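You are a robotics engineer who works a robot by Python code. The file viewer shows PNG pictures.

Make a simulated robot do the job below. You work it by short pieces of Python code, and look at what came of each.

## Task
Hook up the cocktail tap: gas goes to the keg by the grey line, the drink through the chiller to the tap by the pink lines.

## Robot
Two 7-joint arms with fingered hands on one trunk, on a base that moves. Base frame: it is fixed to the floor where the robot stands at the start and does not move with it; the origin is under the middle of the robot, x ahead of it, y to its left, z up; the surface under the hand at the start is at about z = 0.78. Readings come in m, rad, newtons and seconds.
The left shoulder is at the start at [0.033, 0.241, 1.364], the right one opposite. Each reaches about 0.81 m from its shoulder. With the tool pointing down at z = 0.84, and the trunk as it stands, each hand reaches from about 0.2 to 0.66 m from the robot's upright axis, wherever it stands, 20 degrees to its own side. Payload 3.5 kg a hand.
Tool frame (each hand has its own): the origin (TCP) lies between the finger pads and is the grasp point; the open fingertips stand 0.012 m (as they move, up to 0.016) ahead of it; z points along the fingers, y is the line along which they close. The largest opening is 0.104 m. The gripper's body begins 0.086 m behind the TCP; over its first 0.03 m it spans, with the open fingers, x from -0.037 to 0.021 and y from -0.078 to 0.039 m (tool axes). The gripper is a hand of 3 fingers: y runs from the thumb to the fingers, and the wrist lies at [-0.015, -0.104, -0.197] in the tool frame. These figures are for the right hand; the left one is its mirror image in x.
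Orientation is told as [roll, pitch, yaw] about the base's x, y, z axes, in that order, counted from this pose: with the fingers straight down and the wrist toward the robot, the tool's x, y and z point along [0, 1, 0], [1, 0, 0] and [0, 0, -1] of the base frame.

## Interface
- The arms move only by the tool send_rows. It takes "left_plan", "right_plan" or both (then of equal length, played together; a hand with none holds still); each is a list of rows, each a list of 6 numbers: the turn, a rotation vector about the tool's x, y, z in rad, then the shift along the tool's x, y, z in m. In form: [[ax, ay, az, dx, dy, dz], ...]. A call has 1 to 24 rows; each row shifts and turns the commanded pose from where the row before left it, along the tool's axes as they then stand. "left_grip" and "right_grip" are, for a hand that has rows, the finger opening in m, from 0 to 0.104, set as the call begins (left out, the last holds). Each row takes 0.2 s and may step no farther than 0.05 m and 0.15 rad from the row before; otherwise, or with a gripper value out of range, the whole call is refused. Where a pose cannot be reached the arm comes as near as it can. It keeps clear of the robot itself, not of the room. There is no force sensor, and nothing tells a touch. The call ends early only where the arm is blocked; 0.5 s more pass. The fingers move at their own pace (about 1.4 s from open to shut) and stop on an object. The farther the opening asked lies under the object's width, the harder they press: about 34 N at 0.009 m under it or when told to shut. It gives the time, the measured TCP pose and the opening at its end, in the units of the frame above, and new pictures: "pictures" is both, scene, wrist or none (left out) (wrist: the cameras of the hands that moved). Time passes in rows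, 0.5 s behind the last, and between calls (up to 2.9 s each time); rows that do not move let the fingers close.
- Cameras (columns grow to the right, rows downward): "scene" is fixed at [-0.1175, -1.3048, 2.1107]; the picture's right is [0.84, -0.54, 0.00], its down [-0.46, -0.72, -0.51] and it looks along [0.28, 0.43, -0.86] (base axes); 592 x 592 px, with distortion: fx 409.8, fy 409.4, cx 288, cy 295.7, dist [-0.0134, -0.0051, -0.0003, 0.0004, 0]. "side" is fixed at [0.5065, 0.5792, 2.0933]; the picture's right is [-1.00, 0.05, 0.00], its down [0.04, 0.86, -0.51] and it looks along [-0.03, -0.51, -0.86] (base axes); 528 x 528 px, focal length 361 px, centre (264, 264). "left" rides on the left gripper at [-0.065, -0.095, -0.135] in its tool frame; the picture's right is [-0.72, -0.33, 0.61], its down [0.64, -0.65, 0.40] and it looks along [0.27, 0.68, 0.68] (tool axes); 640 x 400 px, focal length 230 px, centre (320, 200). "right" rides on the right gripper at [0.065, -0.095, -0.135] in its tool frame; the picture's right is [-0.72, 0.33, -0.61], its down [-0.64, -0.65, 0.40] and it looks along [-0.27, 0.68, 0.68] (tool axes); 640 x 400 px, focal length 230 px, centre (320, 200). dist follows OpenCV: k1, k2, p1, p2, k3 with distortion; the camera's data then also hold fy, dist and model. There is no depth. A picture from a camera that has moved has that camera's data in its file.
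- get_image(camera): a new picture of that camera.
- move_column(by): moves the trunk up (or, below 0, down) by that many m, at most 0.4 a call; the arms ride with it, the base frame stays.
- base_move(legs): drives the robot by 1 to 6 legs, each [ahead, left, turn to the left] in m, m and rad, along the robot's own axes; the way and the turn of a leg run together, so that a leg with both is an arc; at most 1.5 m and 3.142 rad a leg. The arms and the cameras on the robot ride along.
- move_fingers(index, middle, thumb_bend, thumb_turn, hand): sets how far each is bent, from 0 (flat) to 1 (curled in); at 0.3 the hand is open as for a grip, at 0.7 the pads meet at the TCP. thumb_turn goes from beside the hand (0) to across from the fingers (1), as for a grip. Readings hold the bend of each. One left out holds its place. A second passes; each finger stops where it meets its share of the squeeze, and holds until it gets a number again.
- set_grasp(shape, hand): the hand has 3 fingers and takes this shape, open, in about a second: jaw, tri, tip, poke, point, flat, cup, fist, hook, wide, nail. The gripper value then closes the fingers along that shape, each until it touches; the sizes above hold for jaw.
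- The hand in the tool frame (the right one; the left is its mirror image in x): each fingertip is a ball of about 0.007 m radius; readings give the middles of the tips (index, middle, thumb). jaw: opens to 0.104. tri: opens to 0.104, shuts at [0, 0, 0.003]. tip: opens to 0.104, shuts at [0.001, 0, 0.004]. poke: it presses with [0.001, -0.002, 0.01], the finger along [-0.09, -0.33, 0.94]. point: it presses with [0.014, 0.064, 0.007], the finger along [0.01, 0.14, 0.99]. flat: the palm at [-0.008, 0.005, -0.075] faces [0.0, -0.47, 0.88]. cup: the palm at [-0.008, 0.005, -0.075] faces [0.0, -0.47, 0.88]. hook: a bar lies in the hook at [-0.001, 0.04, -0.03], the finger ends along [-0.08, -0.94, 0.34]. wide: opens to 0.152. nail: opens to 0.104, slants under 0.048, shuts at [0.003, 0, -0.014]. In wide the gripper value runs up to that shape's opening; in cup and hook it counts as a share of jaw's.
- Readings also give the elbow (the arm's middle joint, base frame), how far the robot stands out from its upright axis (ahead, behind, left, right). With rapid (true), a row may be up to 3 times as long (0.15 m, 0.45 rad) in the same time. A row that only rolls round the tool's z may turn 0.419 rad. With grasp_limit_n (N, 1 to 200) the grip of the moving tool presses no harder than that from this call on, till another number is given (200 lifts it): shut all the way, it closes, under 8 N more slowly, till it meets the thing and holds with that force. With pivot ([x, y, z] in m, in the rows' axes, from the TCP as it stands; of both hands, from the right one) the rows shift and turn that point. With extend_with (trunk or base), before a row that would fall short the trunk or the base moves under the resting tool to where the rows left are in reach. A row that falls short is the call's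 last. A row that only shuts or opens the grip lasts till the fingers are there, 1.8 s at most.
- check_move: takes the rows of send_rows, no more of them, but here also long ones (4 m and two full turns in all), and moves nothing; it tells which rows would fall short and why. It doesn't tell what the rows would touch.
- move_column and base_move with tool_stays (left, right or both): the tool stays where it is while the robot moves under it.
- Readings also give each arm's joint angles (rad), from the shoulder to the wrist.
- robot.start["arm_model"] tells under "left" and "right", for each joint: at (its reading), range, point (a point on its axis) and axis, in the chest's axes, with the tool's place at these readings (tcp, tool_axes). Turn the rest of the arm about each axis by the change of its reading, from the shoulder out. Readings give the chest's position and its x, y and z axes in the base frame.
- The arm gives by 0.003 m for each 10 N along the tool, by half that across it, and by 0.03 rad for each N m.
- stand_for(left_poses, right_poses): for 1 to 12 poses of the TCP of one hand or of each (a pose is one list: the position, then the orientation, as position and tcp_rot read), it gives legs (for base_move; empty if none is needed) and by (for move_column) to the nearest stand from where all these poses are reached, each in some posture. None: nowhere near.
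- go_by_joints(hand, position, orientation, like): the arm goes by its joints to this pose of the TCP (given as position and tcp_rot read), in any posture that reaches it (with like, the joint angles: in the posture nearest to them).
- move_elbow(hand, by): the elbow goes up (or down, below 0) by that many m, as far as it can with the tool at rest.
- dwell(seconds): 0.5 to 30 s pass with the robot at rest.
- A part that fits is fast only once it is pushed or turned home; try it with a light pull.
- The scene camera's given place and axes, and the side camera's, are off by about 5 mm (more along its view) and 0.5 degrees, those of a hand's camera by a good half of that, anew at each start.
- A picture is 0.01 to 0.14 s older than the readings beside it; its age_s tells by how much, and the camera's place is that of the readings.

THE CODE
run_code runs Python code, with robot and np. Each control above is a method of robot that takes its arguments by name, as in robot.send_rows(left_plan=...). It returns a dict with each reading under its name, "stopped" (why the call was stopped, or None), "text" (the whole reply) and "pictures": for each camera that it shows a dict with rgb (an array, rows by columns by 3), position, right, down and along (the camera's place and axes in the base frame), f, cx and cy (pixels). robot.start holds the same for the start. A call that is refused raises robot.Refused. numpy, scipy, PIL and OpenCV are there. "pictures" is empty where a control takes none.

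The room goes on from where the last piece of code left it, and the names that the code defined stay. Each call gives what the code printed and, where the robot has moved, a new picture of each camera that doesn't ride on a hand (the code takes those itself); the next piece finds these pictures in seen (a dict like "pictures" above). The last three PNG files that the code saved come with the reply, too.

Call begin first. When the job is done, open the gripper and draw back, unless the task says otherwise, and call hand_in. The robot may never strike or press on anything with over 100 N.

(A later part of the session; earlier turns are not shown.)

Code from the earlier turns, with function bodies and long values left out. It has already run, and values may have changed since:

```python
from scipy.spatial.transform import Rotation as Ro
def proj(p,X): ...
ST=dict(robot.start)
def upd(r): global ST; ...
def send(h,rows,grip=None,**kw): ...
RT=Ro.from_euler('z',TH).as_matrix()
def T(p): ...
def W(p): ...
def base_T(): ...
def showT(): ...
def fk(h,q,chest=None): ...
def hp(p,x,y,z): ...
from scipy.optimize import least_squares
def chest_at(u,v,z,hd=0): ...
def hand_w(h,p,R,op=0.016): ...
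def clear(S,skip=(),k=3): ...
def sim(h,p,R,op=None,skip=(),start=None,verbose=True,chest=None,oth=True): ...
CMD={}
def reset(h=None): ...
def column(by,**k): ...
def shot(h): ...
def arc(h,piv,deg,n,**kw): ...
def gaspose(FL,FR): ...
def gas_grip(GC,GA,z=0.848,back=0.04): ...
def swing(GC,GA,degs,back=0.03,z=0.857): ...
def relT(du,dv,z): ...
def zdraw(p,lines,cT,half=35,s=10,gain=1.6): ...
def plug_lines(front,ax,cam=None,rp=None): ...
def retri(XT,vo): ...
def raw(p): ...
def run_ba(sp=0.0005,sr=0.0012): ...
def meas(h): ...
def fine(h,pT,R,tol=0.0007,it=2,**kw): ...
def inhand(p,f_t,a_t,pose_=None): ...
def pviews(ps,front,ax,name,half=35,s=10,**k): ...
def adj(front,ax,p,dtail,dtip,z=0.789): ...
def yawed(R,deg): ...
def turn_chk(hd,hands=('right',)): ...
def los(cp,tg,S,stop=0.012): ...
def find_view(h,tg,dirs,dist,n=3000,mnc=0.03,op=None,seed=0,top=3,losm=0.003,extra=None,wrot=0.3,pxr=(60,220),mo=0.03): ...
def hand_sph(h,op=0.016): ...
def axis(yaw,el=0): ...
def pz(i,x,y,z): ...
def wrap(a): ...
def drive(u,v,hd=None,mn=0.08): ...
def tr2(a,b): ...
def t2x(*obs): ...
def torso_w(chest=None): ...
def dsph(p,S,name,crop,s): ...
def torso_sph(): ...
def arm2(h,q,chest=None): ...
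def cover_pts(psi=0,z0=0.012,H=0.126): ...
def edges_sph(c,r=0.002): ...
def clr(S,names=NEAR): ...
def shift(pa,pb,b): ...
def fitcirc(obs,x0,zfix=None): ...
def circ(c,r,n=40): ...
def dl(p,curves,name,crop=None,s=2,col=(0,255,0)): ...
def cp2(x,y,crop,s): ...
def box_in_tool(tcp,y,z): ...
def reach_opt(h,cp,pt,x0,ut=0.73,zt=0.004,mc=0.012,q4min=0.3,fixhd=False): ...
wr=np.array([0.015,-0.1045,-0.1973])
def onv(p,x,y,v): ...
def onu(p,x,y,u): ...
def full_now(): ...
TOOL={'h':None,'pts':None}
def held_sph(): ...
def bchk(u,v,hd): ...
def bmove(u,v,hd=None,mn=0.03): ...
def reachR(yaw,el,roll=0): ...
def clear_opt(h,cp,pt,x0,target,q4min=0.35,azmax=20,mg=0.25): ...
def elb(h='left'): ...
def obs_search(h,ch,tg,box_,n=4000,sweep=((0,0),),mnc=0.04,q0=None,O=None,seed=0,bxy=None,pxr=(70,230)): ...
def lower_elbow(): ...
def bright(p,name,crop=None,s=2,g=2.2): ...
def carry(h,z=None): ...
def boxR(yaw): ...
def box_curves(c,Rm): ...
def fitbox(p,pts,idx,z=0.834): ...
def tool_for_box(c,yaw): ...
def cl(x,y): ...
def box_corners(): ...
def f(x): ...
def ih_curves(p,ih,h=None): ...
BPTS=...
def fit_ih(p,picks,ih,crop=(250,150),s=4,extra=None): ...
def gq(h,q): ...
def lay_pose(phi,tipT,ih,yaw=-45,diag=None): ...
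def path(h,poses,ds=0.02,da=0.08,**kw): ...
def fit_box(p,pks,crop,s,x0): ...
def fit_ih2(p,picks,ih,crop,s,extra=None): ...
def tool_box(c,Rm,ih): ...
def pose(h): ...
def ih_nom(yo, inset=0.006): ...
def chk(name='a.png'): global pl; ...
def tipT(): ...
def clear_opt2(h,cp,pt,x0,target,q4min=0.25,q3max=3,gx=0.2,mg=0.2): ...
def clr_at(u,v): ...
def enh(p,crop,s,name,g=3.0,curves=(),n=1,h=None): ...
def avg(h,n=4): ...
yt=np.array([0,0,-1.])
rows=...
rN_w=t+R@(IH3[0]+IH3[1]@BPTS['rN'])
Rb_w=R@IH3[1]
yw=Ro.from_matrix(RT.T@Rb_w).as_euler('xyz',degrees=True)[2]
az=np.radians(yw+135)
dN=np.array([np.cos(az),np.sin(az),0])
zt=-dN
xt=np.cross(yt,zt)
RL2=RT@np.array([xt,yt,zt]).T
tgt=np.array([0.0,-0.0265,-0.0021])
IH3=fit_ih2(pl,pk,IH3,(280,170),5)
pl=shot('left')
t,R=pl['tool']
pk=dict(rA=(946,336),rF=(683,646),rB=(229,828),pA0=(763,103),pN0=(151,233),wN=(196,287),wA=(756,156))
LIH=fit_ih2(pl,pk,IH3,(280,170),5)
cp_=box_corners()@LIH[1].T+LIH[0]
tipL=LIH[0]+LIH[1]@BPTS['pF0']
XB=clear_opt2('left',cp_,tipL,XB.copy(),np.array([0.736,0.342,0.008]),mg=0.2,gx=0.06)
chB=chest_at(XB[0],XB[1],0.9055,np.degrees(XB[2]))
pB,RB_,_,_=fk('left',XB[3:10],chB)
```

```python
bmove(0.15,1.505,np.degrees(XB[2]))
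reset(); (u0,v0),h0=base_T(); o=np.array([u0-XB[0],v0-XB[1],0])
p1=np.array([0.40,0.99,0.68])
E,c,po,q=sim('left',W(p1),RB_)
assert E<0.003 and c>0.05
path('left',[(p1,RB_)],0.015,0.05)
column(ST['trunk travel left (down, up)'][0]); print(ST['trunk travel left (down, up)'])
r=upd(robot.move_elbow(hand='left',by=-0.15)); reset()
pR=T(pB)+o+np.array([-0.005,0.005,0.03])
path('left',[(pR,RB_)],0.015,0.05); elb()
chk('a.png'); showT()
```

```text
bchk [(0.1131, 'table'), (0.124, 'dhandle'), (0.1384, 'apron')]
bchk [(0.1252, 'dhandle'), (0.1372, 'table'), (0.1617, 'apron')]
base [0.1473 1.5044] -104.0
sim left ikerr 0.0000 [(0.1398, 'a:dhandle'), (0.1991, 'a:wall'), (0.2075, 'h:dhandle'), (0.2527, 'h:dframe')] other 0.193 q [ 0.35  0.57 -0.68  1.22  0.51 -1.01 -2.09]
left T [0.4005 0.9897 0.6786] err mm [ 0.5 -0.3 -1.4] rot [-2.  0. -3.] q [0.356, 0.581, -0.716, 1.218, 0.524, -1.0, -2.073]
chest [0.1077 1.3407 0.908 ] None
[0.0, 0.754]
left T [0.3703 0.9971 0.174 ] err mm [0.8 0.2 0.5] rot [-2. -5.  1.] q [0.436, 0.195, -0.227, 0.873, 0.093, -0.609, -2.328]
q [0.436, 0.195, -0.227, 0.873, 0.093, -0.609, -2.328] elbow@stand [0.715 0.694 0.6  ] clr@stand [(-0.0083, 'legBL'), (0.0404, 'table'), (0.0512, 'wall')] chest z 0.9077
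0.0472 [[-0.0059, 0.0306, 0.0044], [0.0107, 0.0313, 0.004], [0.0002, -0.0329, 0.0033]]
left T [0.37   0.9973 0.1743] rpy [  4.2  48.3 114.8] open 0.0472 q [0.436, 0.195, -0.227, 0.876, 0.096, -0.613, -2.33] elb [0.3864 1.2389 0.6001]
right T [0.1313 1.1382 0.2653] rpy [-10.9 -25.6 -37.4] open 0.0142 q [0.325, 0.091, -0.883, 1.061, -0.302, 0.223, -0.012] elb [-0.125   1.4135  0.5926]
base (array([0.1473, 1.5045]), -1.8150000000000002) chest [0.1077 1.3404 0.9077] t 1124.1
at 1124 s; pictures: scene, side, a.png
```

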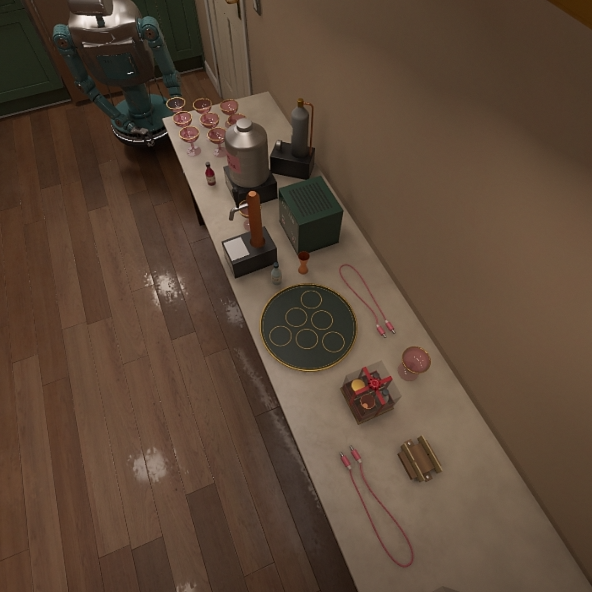

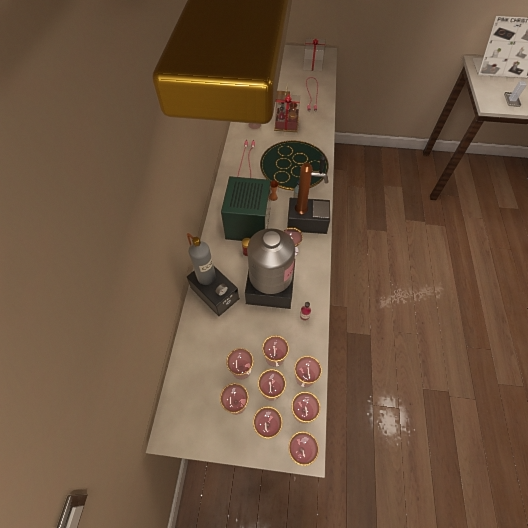

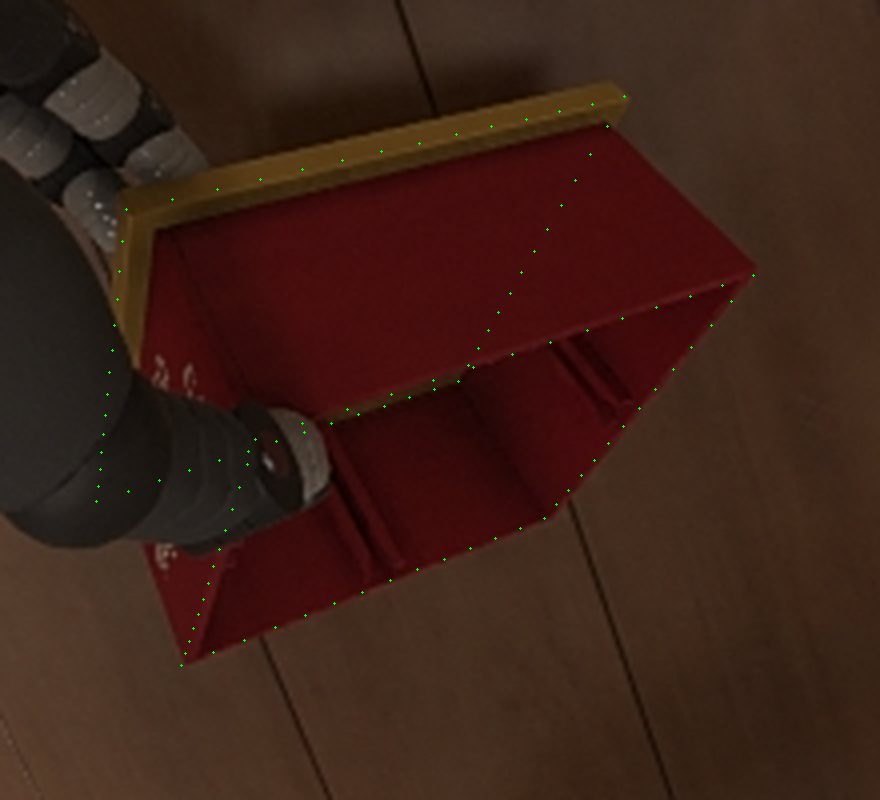

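```python
qb=XB[3:10].copy()
qa=np.array(ST['left_joint angles'])
print([ (T(fk('left',qa+a*(qb-qa))[0]+fk('left',qa+a*(qb-qa))[1]@tipL)[2]).round(4) for a in np.linspace(0,1,6)])
gq('left',qb); elb(); print(tipT()-o)
chk('a.png'); print(tipT()-o); elb()
for du in (-0.12,-0.10,-0.08):
    print(du,[(round(v,2),clr_at(XB[0]+du,v)[0]) for v in (1.2,1.16,1.12,1.06,1.0,XB[1])])
print([(du,clr_at(XB[0]+du,XB[1])[:2]) for du in (-0.06,-0.04,-0.02,0)])
```

```text
[np.float64(0.0393), np.float64(0.0391), np.float64(0.0357), np.float64(0.0292), np.float64(0.0203), np.float64(0.0101)]
gj left [ 0.63  0.02  0.36  0.45 -0.08 -0.38 -2.8 ] 0.0000
joint path (0.3324, 'dframe')
None
q [0.602, 0.035, 0.274, 0.485, -0.049, -0.398, -2.747] elbow@stand [0.67  0.654 0.602] clr@stand [(0.0152, 'legBL'), (0.0254, 'table'), (0.0392, 'apron')] chest z 0.908
[0.7379 0.3465 0.01  ]
0.0473 [[-0.0059, 0.0306, 0.0044], [0.0107, 0.0313, 0.004], [0.0002, -0.0329, 0.0033]]
[0.7378 0.3463 0.0098]
q [0.606, 0.035, 0.274, 0.478, -0.052, -0.396, -2.744] elbow@stand [0.67  0.653 0.603] clr@stand [(0.0157, 'legBL'), (0.0248, 'table'), (0.0384, 'apron')] chest z 0.908
-0.12 [(1.2, (0.0576, 'legBL')), (1.16, (0.0414, 'legBL')), (1.12, (0.0413, 'legBL')), (1.06, (0.0508, 'legBL')), (1.0, (0.033, 'legFL')), (np.float64(0.96), (-0.0008, 'legFL'))]
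-0.1 [(1.2, (0.0405, 'legBL')), (1.16, (0.0214, 'legBL')), (1.12, (0.0213, 'legBL')), (1.06, (0.0316, 'legBL')), (1.0, (0.0452, 'legFL')), (np.float64(0.96), (0.011, 'legFL'))]
-0.08 [(1.2, (0.0242, 'legBL')), (1.16, (0.0015, 'legBL')), (1.12, (0.0013, 'legBL')), (1.06, (0.0141, 'legBL')), (1.0, (0.026, 'legBL')), (np.float64(0.96), (0.0231, 'legFL'))]
[(-0.06, [(0.0248, 'table'), (0.0284, 'legBL')]), (-0.04, [(0.0198, 'legBL'), (0.0248, 'table')]), (-0.02, [(0.0185, 'legBL'), (0.0248, 'table')]), (0, [(0.0123, 'wall'), (0.0157, 'legBL')])]
at 1126 s; pictures: scene, side, a.png
```

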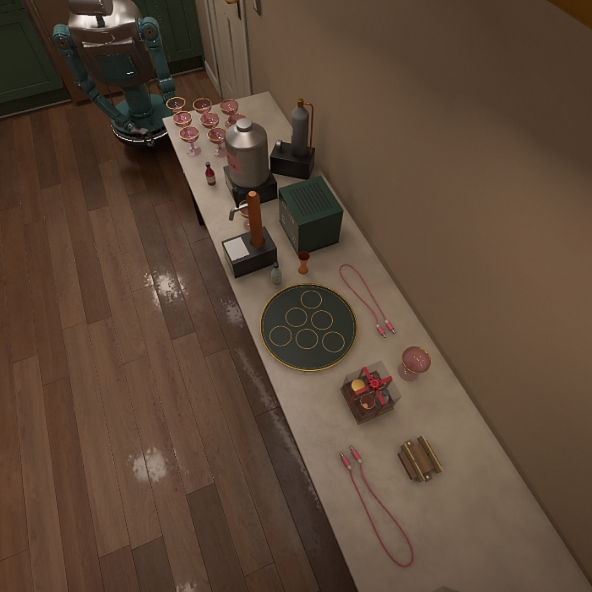

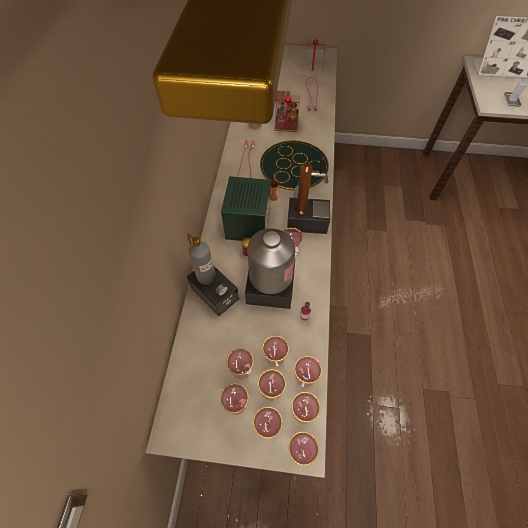

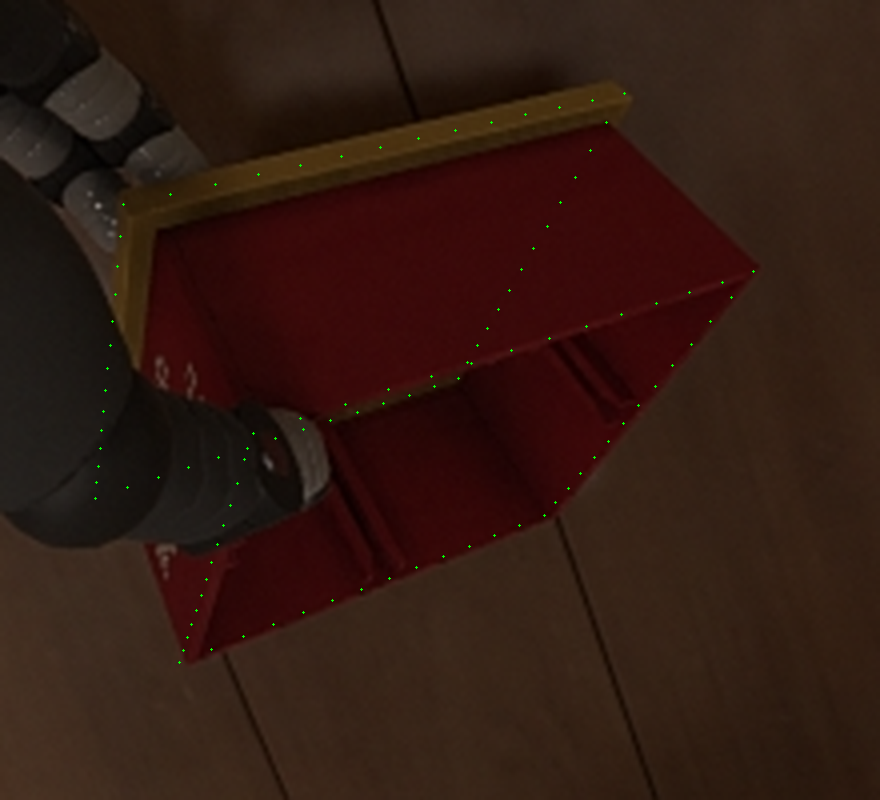

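```python
bmove(XB[0]-0.105,1.30,None,mn=0.03)
bmove(XB[0]-0.105,1.02,np.degrees(XB[2]),mn=0.015)
print(tipT()); 
(u0,v0),h0=base_T(); tp=tipT()
bmove(u0+(0.675-tp[0]),v0+(0.350-tp[1]),None,mn=0.015)
upd(robot.dwell(seconds=0.5)); print(tipT(), clear(full_now())); elb()
pl=avg('left'); enh(pl,(280,170,560,400),4,'a.png',3.5,ih_curves(pl,LIH))
pr=avg('right'); enh(pr,(0,0,640,400),2,'b.png',3.0)
```

```text
bchk [(0.0997, 'legBL'), (0.1173, 'wall'), (0.1506, 'dhandle')]
base [0.3713 1.2988] -104.0
bchk [(0.0231, 'legBL'), (0.0567, 'legFL'), (0.0857, 'table')]
base [0.3745 1.0213] -103.5
[0.639  0.4135 0.0103]
bchk [(0.0253, 'legBL'), (0.0263, 'table'), (0.0299, 'legFL')]
base [0.4149 0.9619] -103.6
[0.6769 0.3515 0.0103] [(0.0259, 'legBL'), (0.0277, 'table'), (0.0317, 'legFL')]
q [0.606, 0.035, 0.274, 0.48, -0.051, -0.396, -2.744] elbow@stand [0.668 0.652 0.602] clr@stand [(0.0171, 'legBL'), (0.0235, 'table'), (0.0371, 'apron')] chest z 0.907
at 1132 s; pictures: scene, side, a.png, b.png
```

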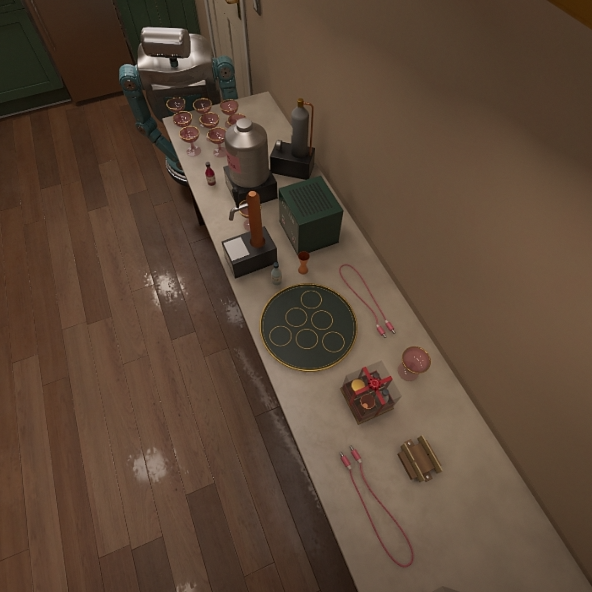

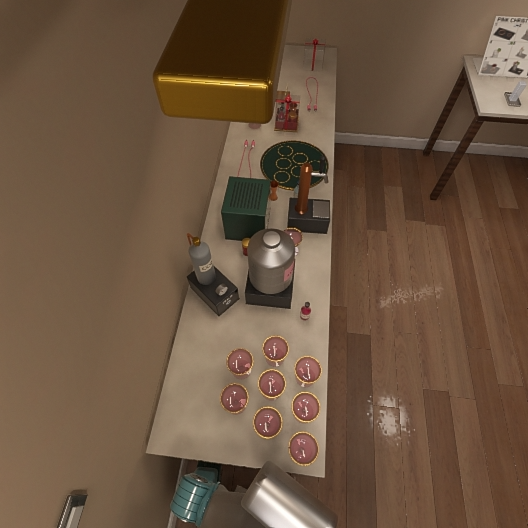

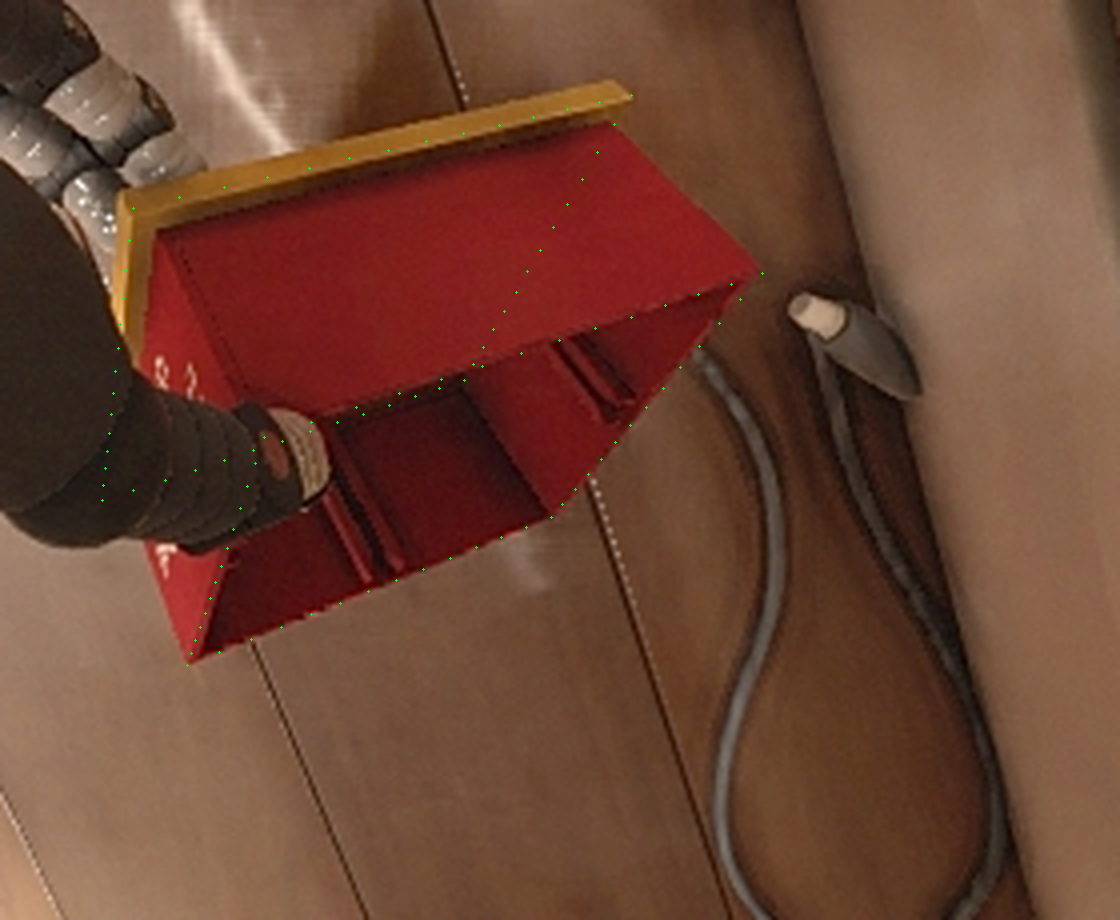

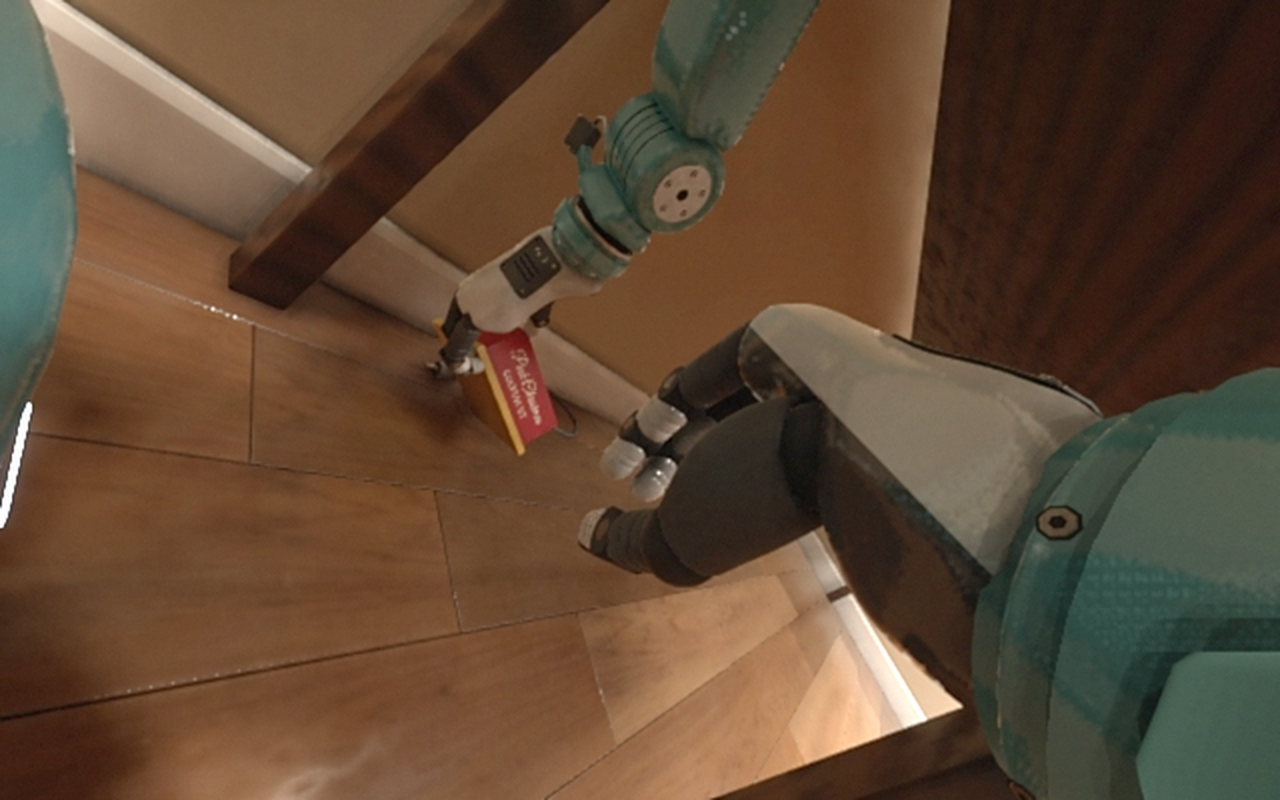

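```python
LIH=fit_ih2(pl,dict(rA=(758,267),rF=(551,516),rB=(190,664),pA0=(612,79),pN0=(122,190),wN=(158,230),wA=(607,123)),LIH,(280,170),4)
tipL=LIH[0]+LIH[1]@BPTS['pF0']; print(tipT())
print(hp(pl,*cp2(705,362,(280,170),4),0.006),hp(pl,*cp2(800,303,(280,170),4),0.009))
def tip_to(u,v,mn=0.012):
    (u0,v0),h0=base_T(); tp=tipT(); bmove(u0+(u-tp[0]),v0+(v-tp[1]),None,mn=mn); upd(robot.dwell(seconds=0.5)); print('tip',tipT(),clear(full_now()))
tip_to(0.705,0.343)
```

```text
res [ 0.3  1.   0.3 -0.1  0.   0.1  0.4  0.3  0.1  0.5  0.1 -0.9 -1.4 -1.1] drot deg [ 0.1 -0.5 -0.2] tip [0.0009 0.0302 0.1707] reach 0.3922
rN [-0.0005 -0.0299  0.0001]
pN0 [ 0.0003  0.0242 -0.0102]
[0.6783 0.3513 0.0101]
[0.7518 0.3295 0.006 ] [0.7818 0.344  0.009 ]
bchk [(0.0196, 'table'), (0.0217, 'legBL'), (0.0302, 'legFL')]
base [0.4403 0.9498] -103.7
tip [0.705  0.343  0.0109] [(0.019, 'table'), (0.022, 'legBL'), (0.0308, 'legFL')]
at 1134 s; pictures: scene, side
```

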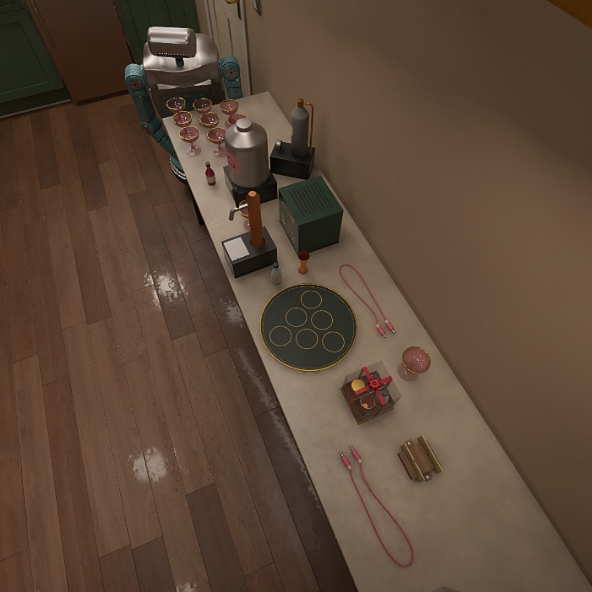

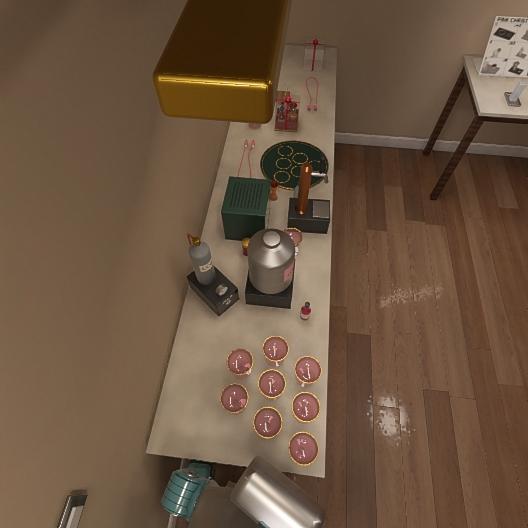

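```python
tip_to(0.7355,0.3425,mn=0.010)
def views():
    global pl,pr
    pl=avg('left',3); enh(pl,(280,170,560,400),4,'a.png',3.5,ih_curves(pl,LIH))
    pr=avg('right',6); c=proj(pr,W(tipT())); x,y=int(c[0]),int(c[1]); enh(pr,(x-45,y-40,x+45,y+35),11,'b.png',4.0,[[W(tipT())]])
views()
```

```text
bchk [(0.0158, 'wall'), (0.0185, 'table'), (0.0217, 'legBL')]
base [0.4693 0.9522] -104.0
tip [0.735  0.3412 0.01  ] [(0.0163, 'wall'), (0.0189, 'table'), (0.0226, 'legBL')]
at 1135 s; pictures: scene, side, a.png, b.png
```

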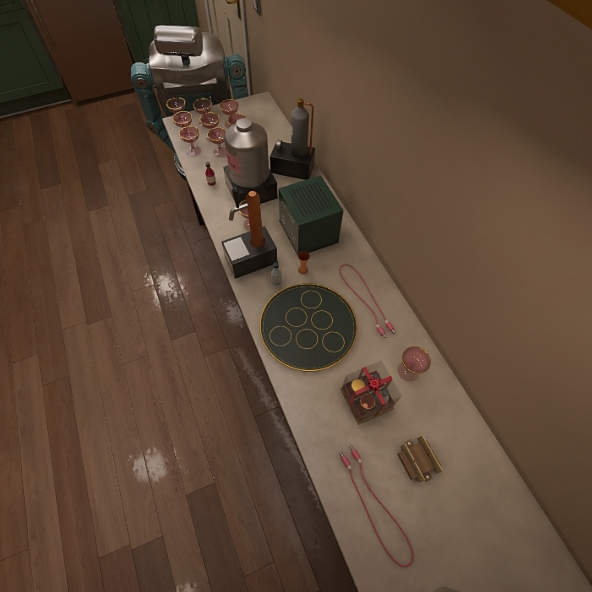

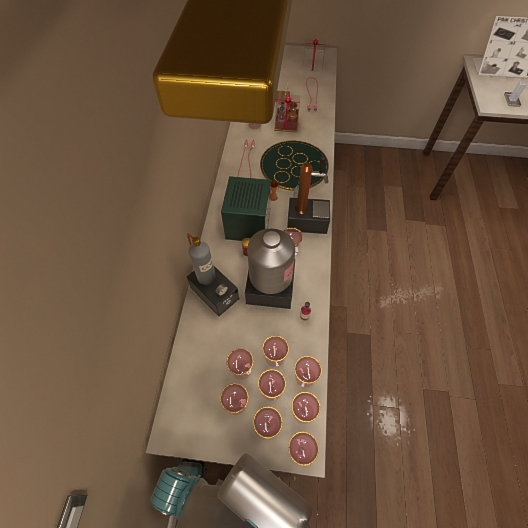

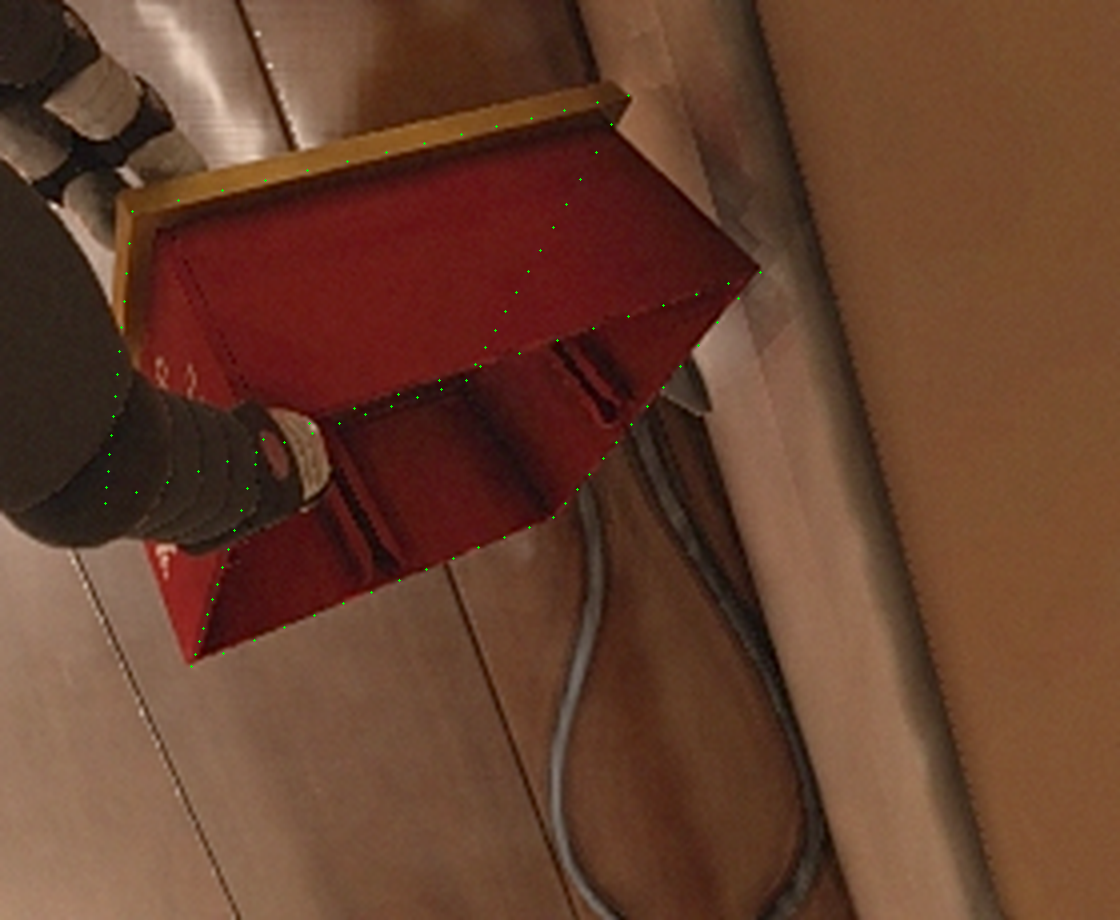

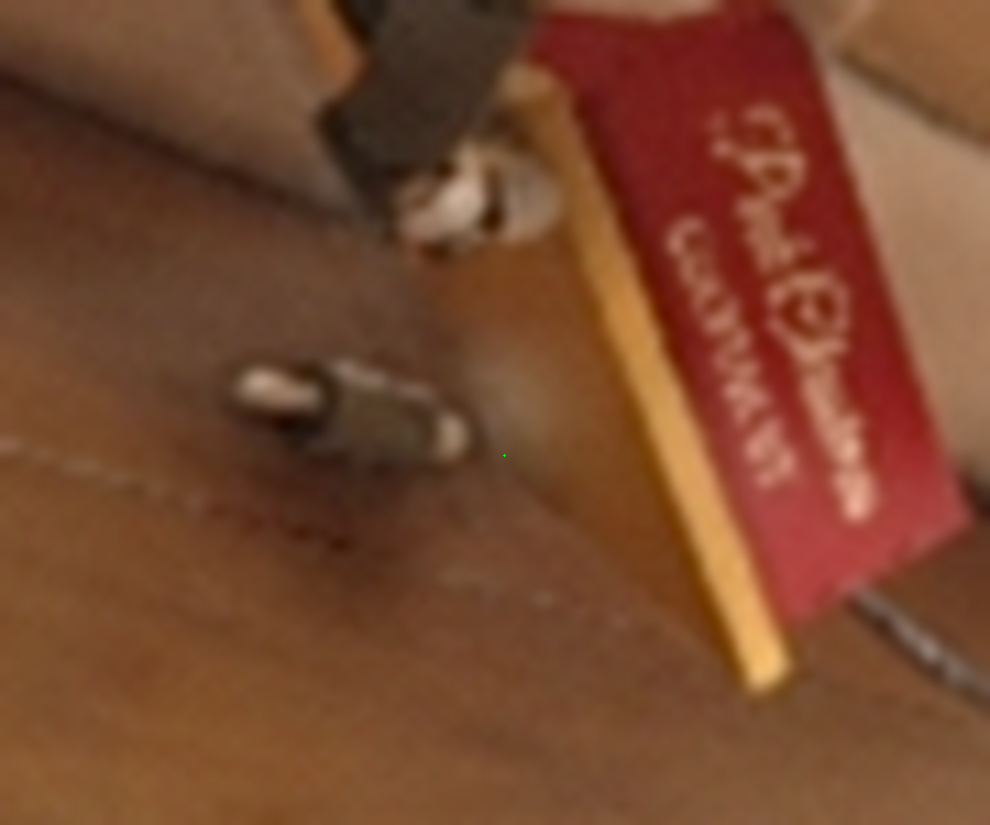

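```python
p_,R_=pose('left'); d_=R_.T@W([0.003,0,-0.0035])
send('left',[[0,0,0,*d_]]); upd(robot.dwell(seconds=0.5)); print(tipT(),clear(full_now())); elb()
tp=tipT(); tip_to(tp[0]-0.003,tp[1]+0.015,mn=0.008)
views(); import shutil; shutil.copy('b.png','c.png')
tp=tipT(); tip_to(tp[0]-0.005,tp[1]+0.02,mn=0.008)
views()
```

```text
[0.7379 0.3403 0.0063] [(0.0089, 'table'), (0.0136, 'wall'), (0.017, 'legBL')]
q [0.665, 0.056, 0.271, 0.349, -0.049, -0.33, -2.745] elbow@stand [0.673 0.634 0.605] clr@stand [(0.0109, 'legBL'), (0.0139, 'table'), (0.0238, 'apron')] chest z 0.9058
bchk [(0.0089, 'table'), (0.009, 'legBL'), (0.0136, 'wall')]
base [0.4648 0.9658] -103.6
tip [0.7354 0.3535 0.0059] [(0.0111, 'legBL'), (0.0159, 'wall'), (0.022, 'table')]
bchk [(-0.0089, 'legBL'), (0.0159, 'wall'), (0.022, 'table')]
Traceback (most recent call last):
  File "code255", line 5, in <module>
    tp=tipT(); tip_to(tp[0]-0.005,tp[1]+0.02,mn=0.008)
               ~~~~~~^^^^^^^^^^^^^^^^^^^^^^^^^^^^^^^^^
  File "code253", line 5, in tip_to
    (u0,v0),h0=base_T(); tp=tipT(); bmove(u0+(u-tp[0]),v0+(v-tp[1]),None,mn=mn); upd(robot.dwell(seconds=0.5)); print('tip',tipT(),clear(full_now()))
                                    ~~~~~^^^^^^^^^^^^^^^^^^^^^^^^^^^^^^^^^^^^^^
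  File "code128", line 22, in bmove
    if bchk(u,v,np.degrees(h0))<mn: reset(); raise RuntimeError('unsafe base')
                                             ^^^^^^^^^^^^^^^^^^^^^^^^^^^^^^^^^
RuntimeError: unsafe base
at 1138 s; pictures: scene, side, a.png, b.png, c.png
```

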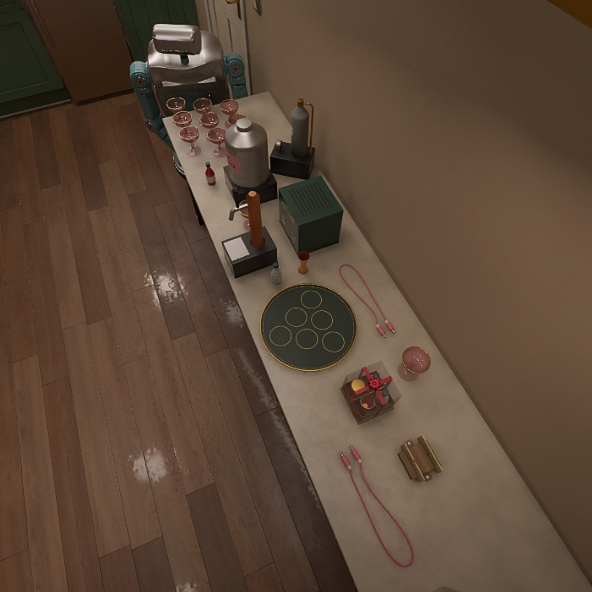

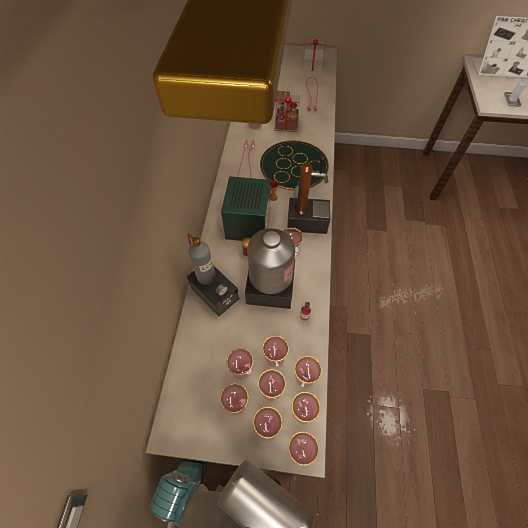

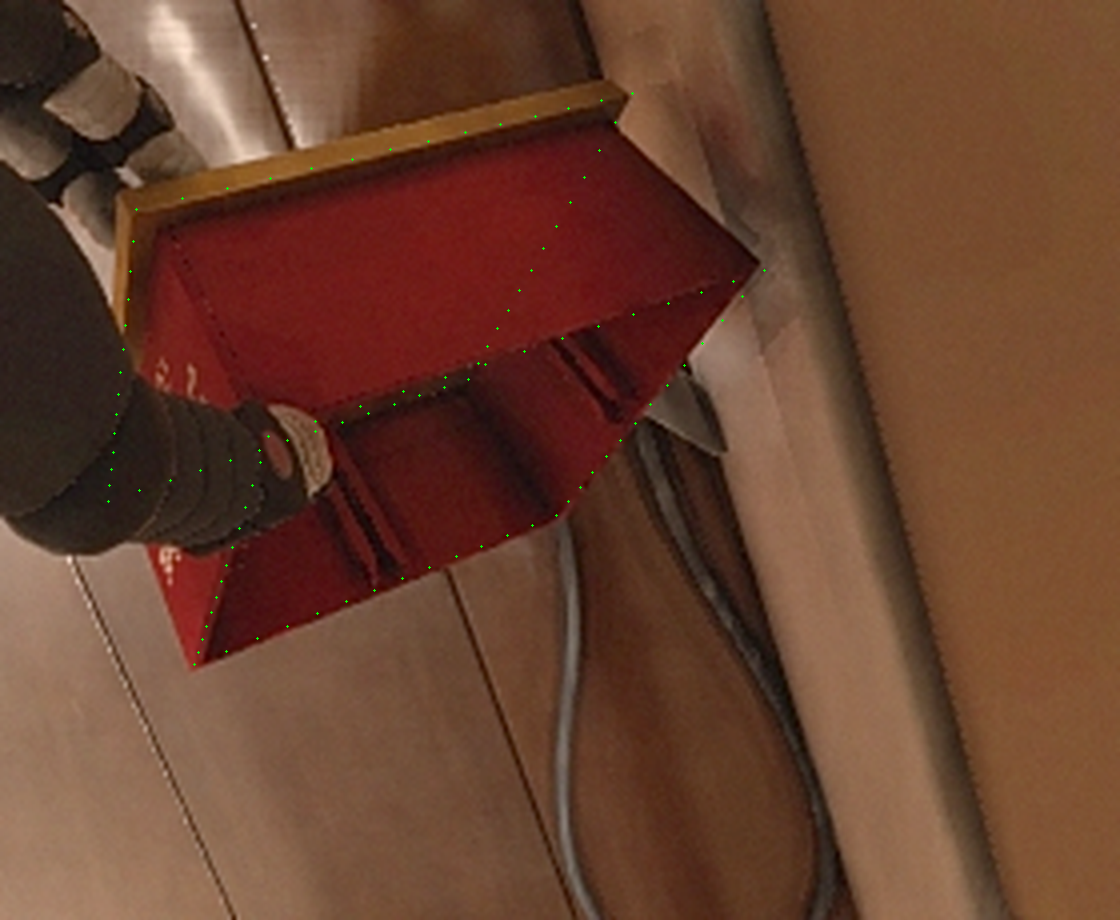

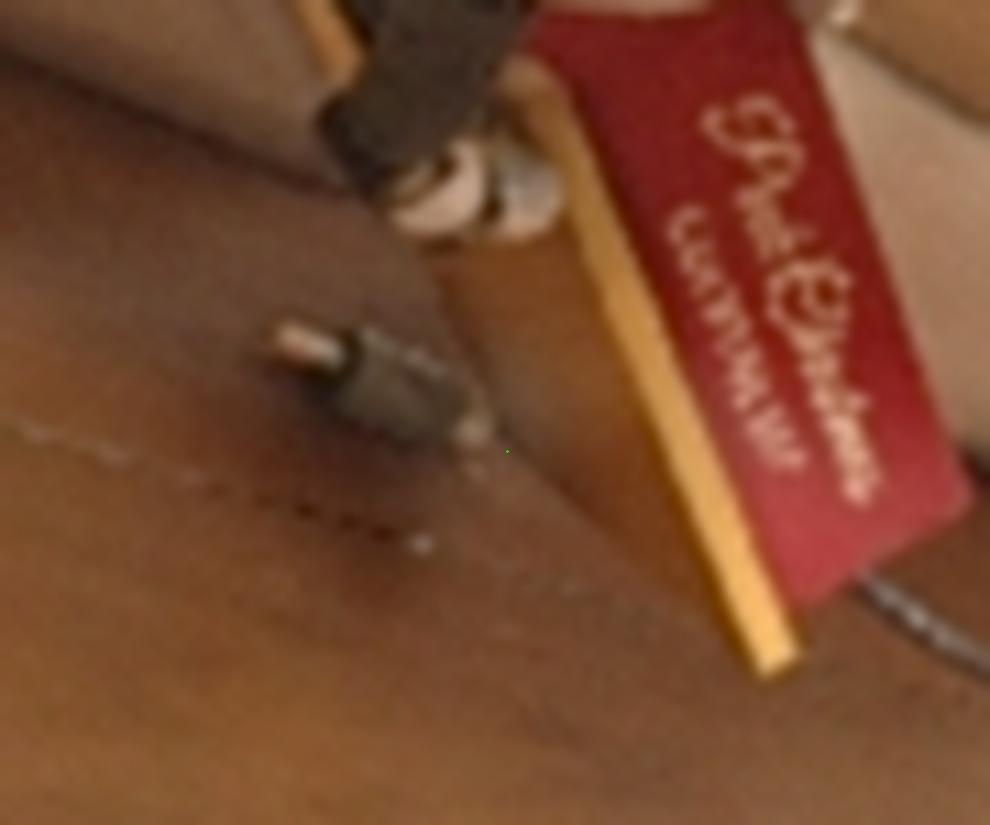

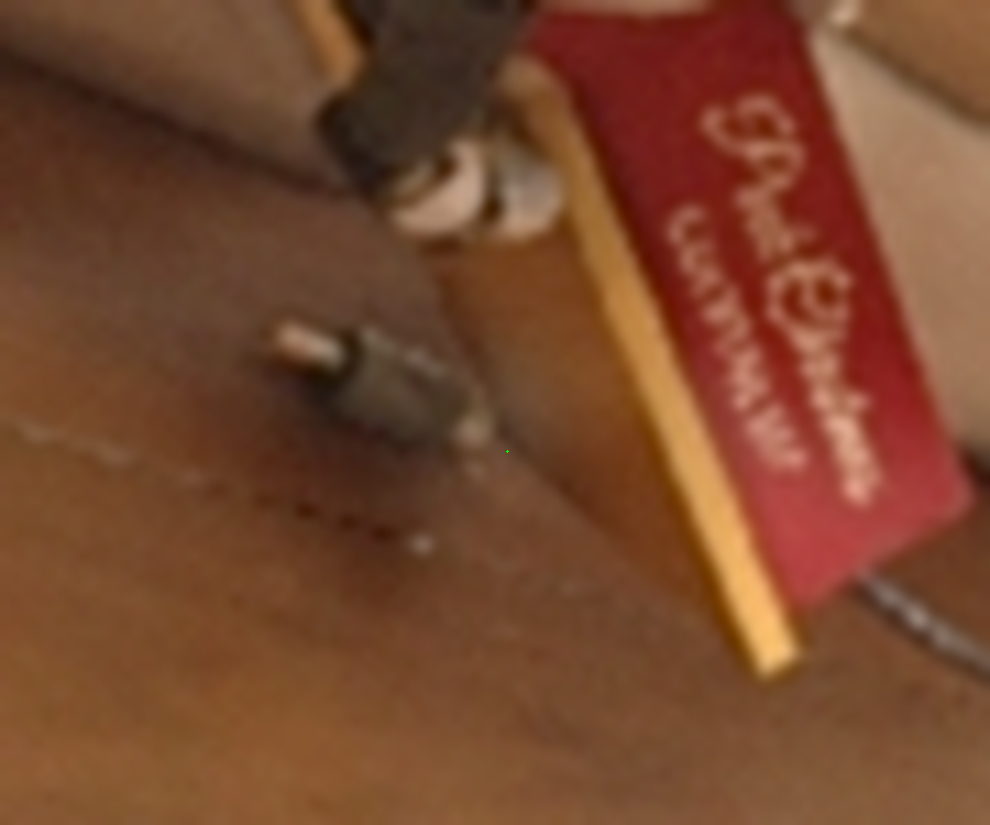

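```python
(u0,v0),h0=base_T(); print(tipT())
for dv in (0,0.01,0.02,0.03,0.05,0.08,0.12,0.16,0.2,0.25,0.3):
    print(dv,[clr_at(u0+du,v0+dv)[0][0] for du in (0,-0.01,-0.02,-0.03,-0.045,-0.06,-0.08,-0.1,-0.12)])
p_,R_=pose('left'); print('cam',T(p_+R_@[-0.068,-0.1,-0.14]),'wrist',T(p_+R_@wr))
print(hp(pr,*cp2(280,330,(int(proj(pr,W(tipT()))[0])-45,int(proj(pr,W(tipT()))[1])-40),11),0.018))
```

```text
[0.7354 0.3535 0.0059]
0 [0.0111, 0.0111, 0.0111, 0.0115, 0.0166, 0.022, 0.0215, 0.0099, -0.0023]
0.01 [0.0011, 0.0011, 0.0011, 0.0017, 0.0083, 0.0192, 0.0298, 0.0176, 0.0062]
0.02 [-0.0089, -0.0089, -0.0089, -0.0079, 0.0012, 0.0142, 0.033, 0.0259, 0.0137]
0.03 [-0.0189, -0.0189, -0.0189, -0.0166, -0.0034, 0.0113, 0.0311, 0.0337, 0.0222]
0.05 [-0.0389, -0.0389, -0.0293, -0.0193, -0.0043, 0.0107, 0.0307, 0.0497, 0.0407]
0.08 [-0.0311, -0.0311, -0.0293, -0.0193, -0.0043, 0.0107, 0.0278, 0.0419, 0.0593]
0.12 [-0.0139, -0.0208, -0.0202, -0.0146, -0.017, -0.0078, 0.01, 0.0295, 0.0489]
0.16 [-0.0234, -0.0175, -0.0201, -0.0213, -0.0231, -0.0151, 0.0049, 0.0249, 0.0449]
0.2 [-0.0199, -0.014, -0.0163, -0.0179, -0.0161, -0.0011, 0.0076, 0.0257, 0.0454]
0.25 [-0.0189, -0.0116, -0.0116, -0.003, 0.0103, 0.0178, 0.0354, 0.0517, 0.0682]
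0.3 [0.0159, 0.0165, 0.017, 0.0211, 0.032, 0.0452, 0.0619, 0.0784, 0.0959]
cam [0.7583 0.5199 0.3059] wrist [0.6683 0.5266 0.3514]
[0.7348 0.4258 0.018 ]
at 1138 s; pictures: none, as the robot has not moved
```

```python
def ik_q3(h,p,R,q0,q3,chest=None):
    def f_(x):
        q=np.r_[x[:2],q3,x[2:]]; a,B,_,_=fk(h,q,chest)
        return np.r_[a-p,0.3*Ro.from_matrix(B@R.T).as_rotvec()]
    s_=least_squares(f_,np.delete(np.array(q0,float),2)); return np.r_[s_.x[:2],q3,s_.x[2:]],np.linalg.norm(s_.fun)
def tipR(tipT_,R): return np.array(tipT_)-RT.T@R@tipL
def all_clr(pT,R,q,chest=None):
    S=TOOL['pts']; return clear(np.vstack([hand_w('left',W(pT),R,0.05),np.hstack([S[:,:3]@R.T+W(pT),S[:,3:]])]),k=1)[0],clear(arm2('left',q,chest),k=1)[0]
p_,R_=pose('left'); tp=tipT(); q0=np.array(ST['left_joint angles'])
PS=[]
for k in range(0,15,2):
    Rk=R_@Ro.from_rotvec([-np.radians(1.6*k),0,0]).as_matrix(); tk=tp+np.array([-0.0048*k,0.009*k,0]); pT=tipR(tk,Rk)
    out=[]
    for q3 in (0.27,0,-0.35):
        q,e=ik_q3('left',W(pT),Rk,q0,q3); out.append((round(e,4),round(q[3],2),all_clr(pT,Rk,q)[1]))
    print(k,tk,T(Rk[:,2]).round(2),'cam',(pT+RT.T@Rk@[-0.068,-0.1,-0.14]).round(3),all_clr(pT,Rk,q)[0],out)
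```

```text
0 [0.7354 0.3535 0.0059] [ 0.25 -0.71 -0.66] cam [0.758 0.52  0.306] (0.0111, 'legBL') [(np.float64(0.0), np.float64(0.35), (0.0221, 'table')), (np.float64(0.0), np.float64(0.35), (0.0151, 'legBL')), (np.float64(0.0), np.float64(0.35), (0.0046, 'legBL'))]
2 [0.7258 0.3715 0.0059] [ 0.23 -0.67 -0.7 ] cam [0.755 0.522 0.314] (0.0089, 'legBL') [(np.float64(0.0), np.float64(0.59), (0.024, 'legBL')), (np.float64(0.0), np.float64(0.59), (0.0131, 'legBL')), (np.float64(0.0), np.float64(0.59), (-0.0028, 'legBL'))]
4 [0.7162 0.3895 0.0059] [ 0.22 -0.63 -0.74] cam [0.753 0.524 0.32 ] (0.0071, 'legBL') [(np.float64(0.0), np.float64(0.71), (0.0256, 'legBL')), (np.float64(0.0), np.float64(0.71), (0.0132, 'legBL')), (np.float64(0.0), np.float64(0.71), (-0.005, 'legBL'))]
6 [0.7066 0.4075 0.0059] [ 0.2  -0.59 -0.78] cam [0.75  0.525 0.326] (0.0056, 'legBL') [(np.float64(0.0), np.float64(0.79), (0.0271, 'legBL')), (np.float64(0.0), np.float64(0.79), (0.0139, 'legBL')), (np.float64(0.0), np.float64(0.79), (-0.007, 'legBL'))]
8 [0.697  0.4255 0.0059] [ 0.18 -0.55 -0.81] cam [0.748 0.527 0.331] (0.0044, 'legBL') [(np.float64(0.0), np.float64(0.86), (0.0285, 'legBL')), (np.float64(0.0), np.float64(0.86), (0.0144, 'legBL')), (np.float64(0.0), np.float64(0.86), (-0.0081, 'legBL'))]
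10 [0.6874 0.4435 0.0059] [ 0.16 -0.51 -0.84] cam [0.745 0.528 0.334] (0.0034, 'legBL') [(np.float64(0.0), np.float64(0.9), (0.0299, 'legBL')), (np.float64(0.0), np.float64(0.9), (0.0148, 'legBL')), (np.float64(0.0), np.float64(0.9), (-0.0089, 'legBL'))]
12 [0.6778 0.4615 0.0059] [ 0.14 -0.47 -0.87] cam [0.742 0.528 0.337] (0.0027, 'legBL') [(np.float64(0.0), np.float64(0.93), (0.0312, 'legBL')), (np.float64(0.0), np.float64(0.93), (0.0155, 'legBL')), (np.float64(0.0), np.float64(0.93), (-0.0093, 'legBL'))]
14 [0.6682 0.4795 0.0059] [ 0.12 -0.42 -0.9 ] cam [0.74  0.529 0.339] (0.002, 'legBL') [(np.float64(0.0), np.float64(0.95), (0.0325, 'legBL')), (np.float64(0.0), np.float64(0.95), (0.016, 'legBL')), (np.float64(0.0), np.float64(0.95), (-0.0093, 'legBL'))]
at 1138 s; pictures: none, as the robot has not moved
```

```python
def sweep(du,dv,pitch,n=2,z=0.006,yaw=0,mn=0.006):
    p_,R_=pose('left'); tp=tipT(); q0=np.array(ST['left_joint angles']); ps=[]
    for a in np.linspace(0,1,n+1)[1:]:
        Rk=Ro.from_euler('z',np.radians(yaw*a)).as_matrix()@R_@Ro.from_rotvec([-np.radians(pitch*a),0,0]).as_matrix()
        tk=tp+np.array([du*a,dv*a,(z-tp[2])*a]); pT=tipR(tk,Rk); ps.append((pT,Rk))
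    q,e=ik_q3('left',W(pT),Rk,q0,max(q0[2]-0.07*n,min(q0[2],-0.5))); c=all_clr(pT,Rk,q); print('pred',round(e,4),q.round(2),c)
    if e>0.002 or min(c[0][0],c[1][0])<mn: raise RuntimeError('unsafe')
    reset('left'); path('left',ps,0.05,0.15); upd(robot.dwell(seconds=0.5)); print('tip',tipT(),clear(full_now()))
sweep(-0.009,0.024,5.0)
views()
```

```text
pred 0.0 [ 0.53  0.07  0.13  0.64  0.1  -0.57 -2.73] ((0.0119, 'legBL'), (0.0145, 'legBL'))
left T [0.6967 0.4687 0.1493] err mm [-1.3 -0.1 -1.4] rot [-2. -5.  5.] q [0.55, 0.054, 0.187, 0.614, 0.063, -0.562, -2.749]
tip [0.7263 0.3774 0.0049] [(0.0113, 'legBL'), (0.0223, 'wall'), (0.0399, 'table')]
at 1140 s; pictures: scene, side, a.png, b.png
```

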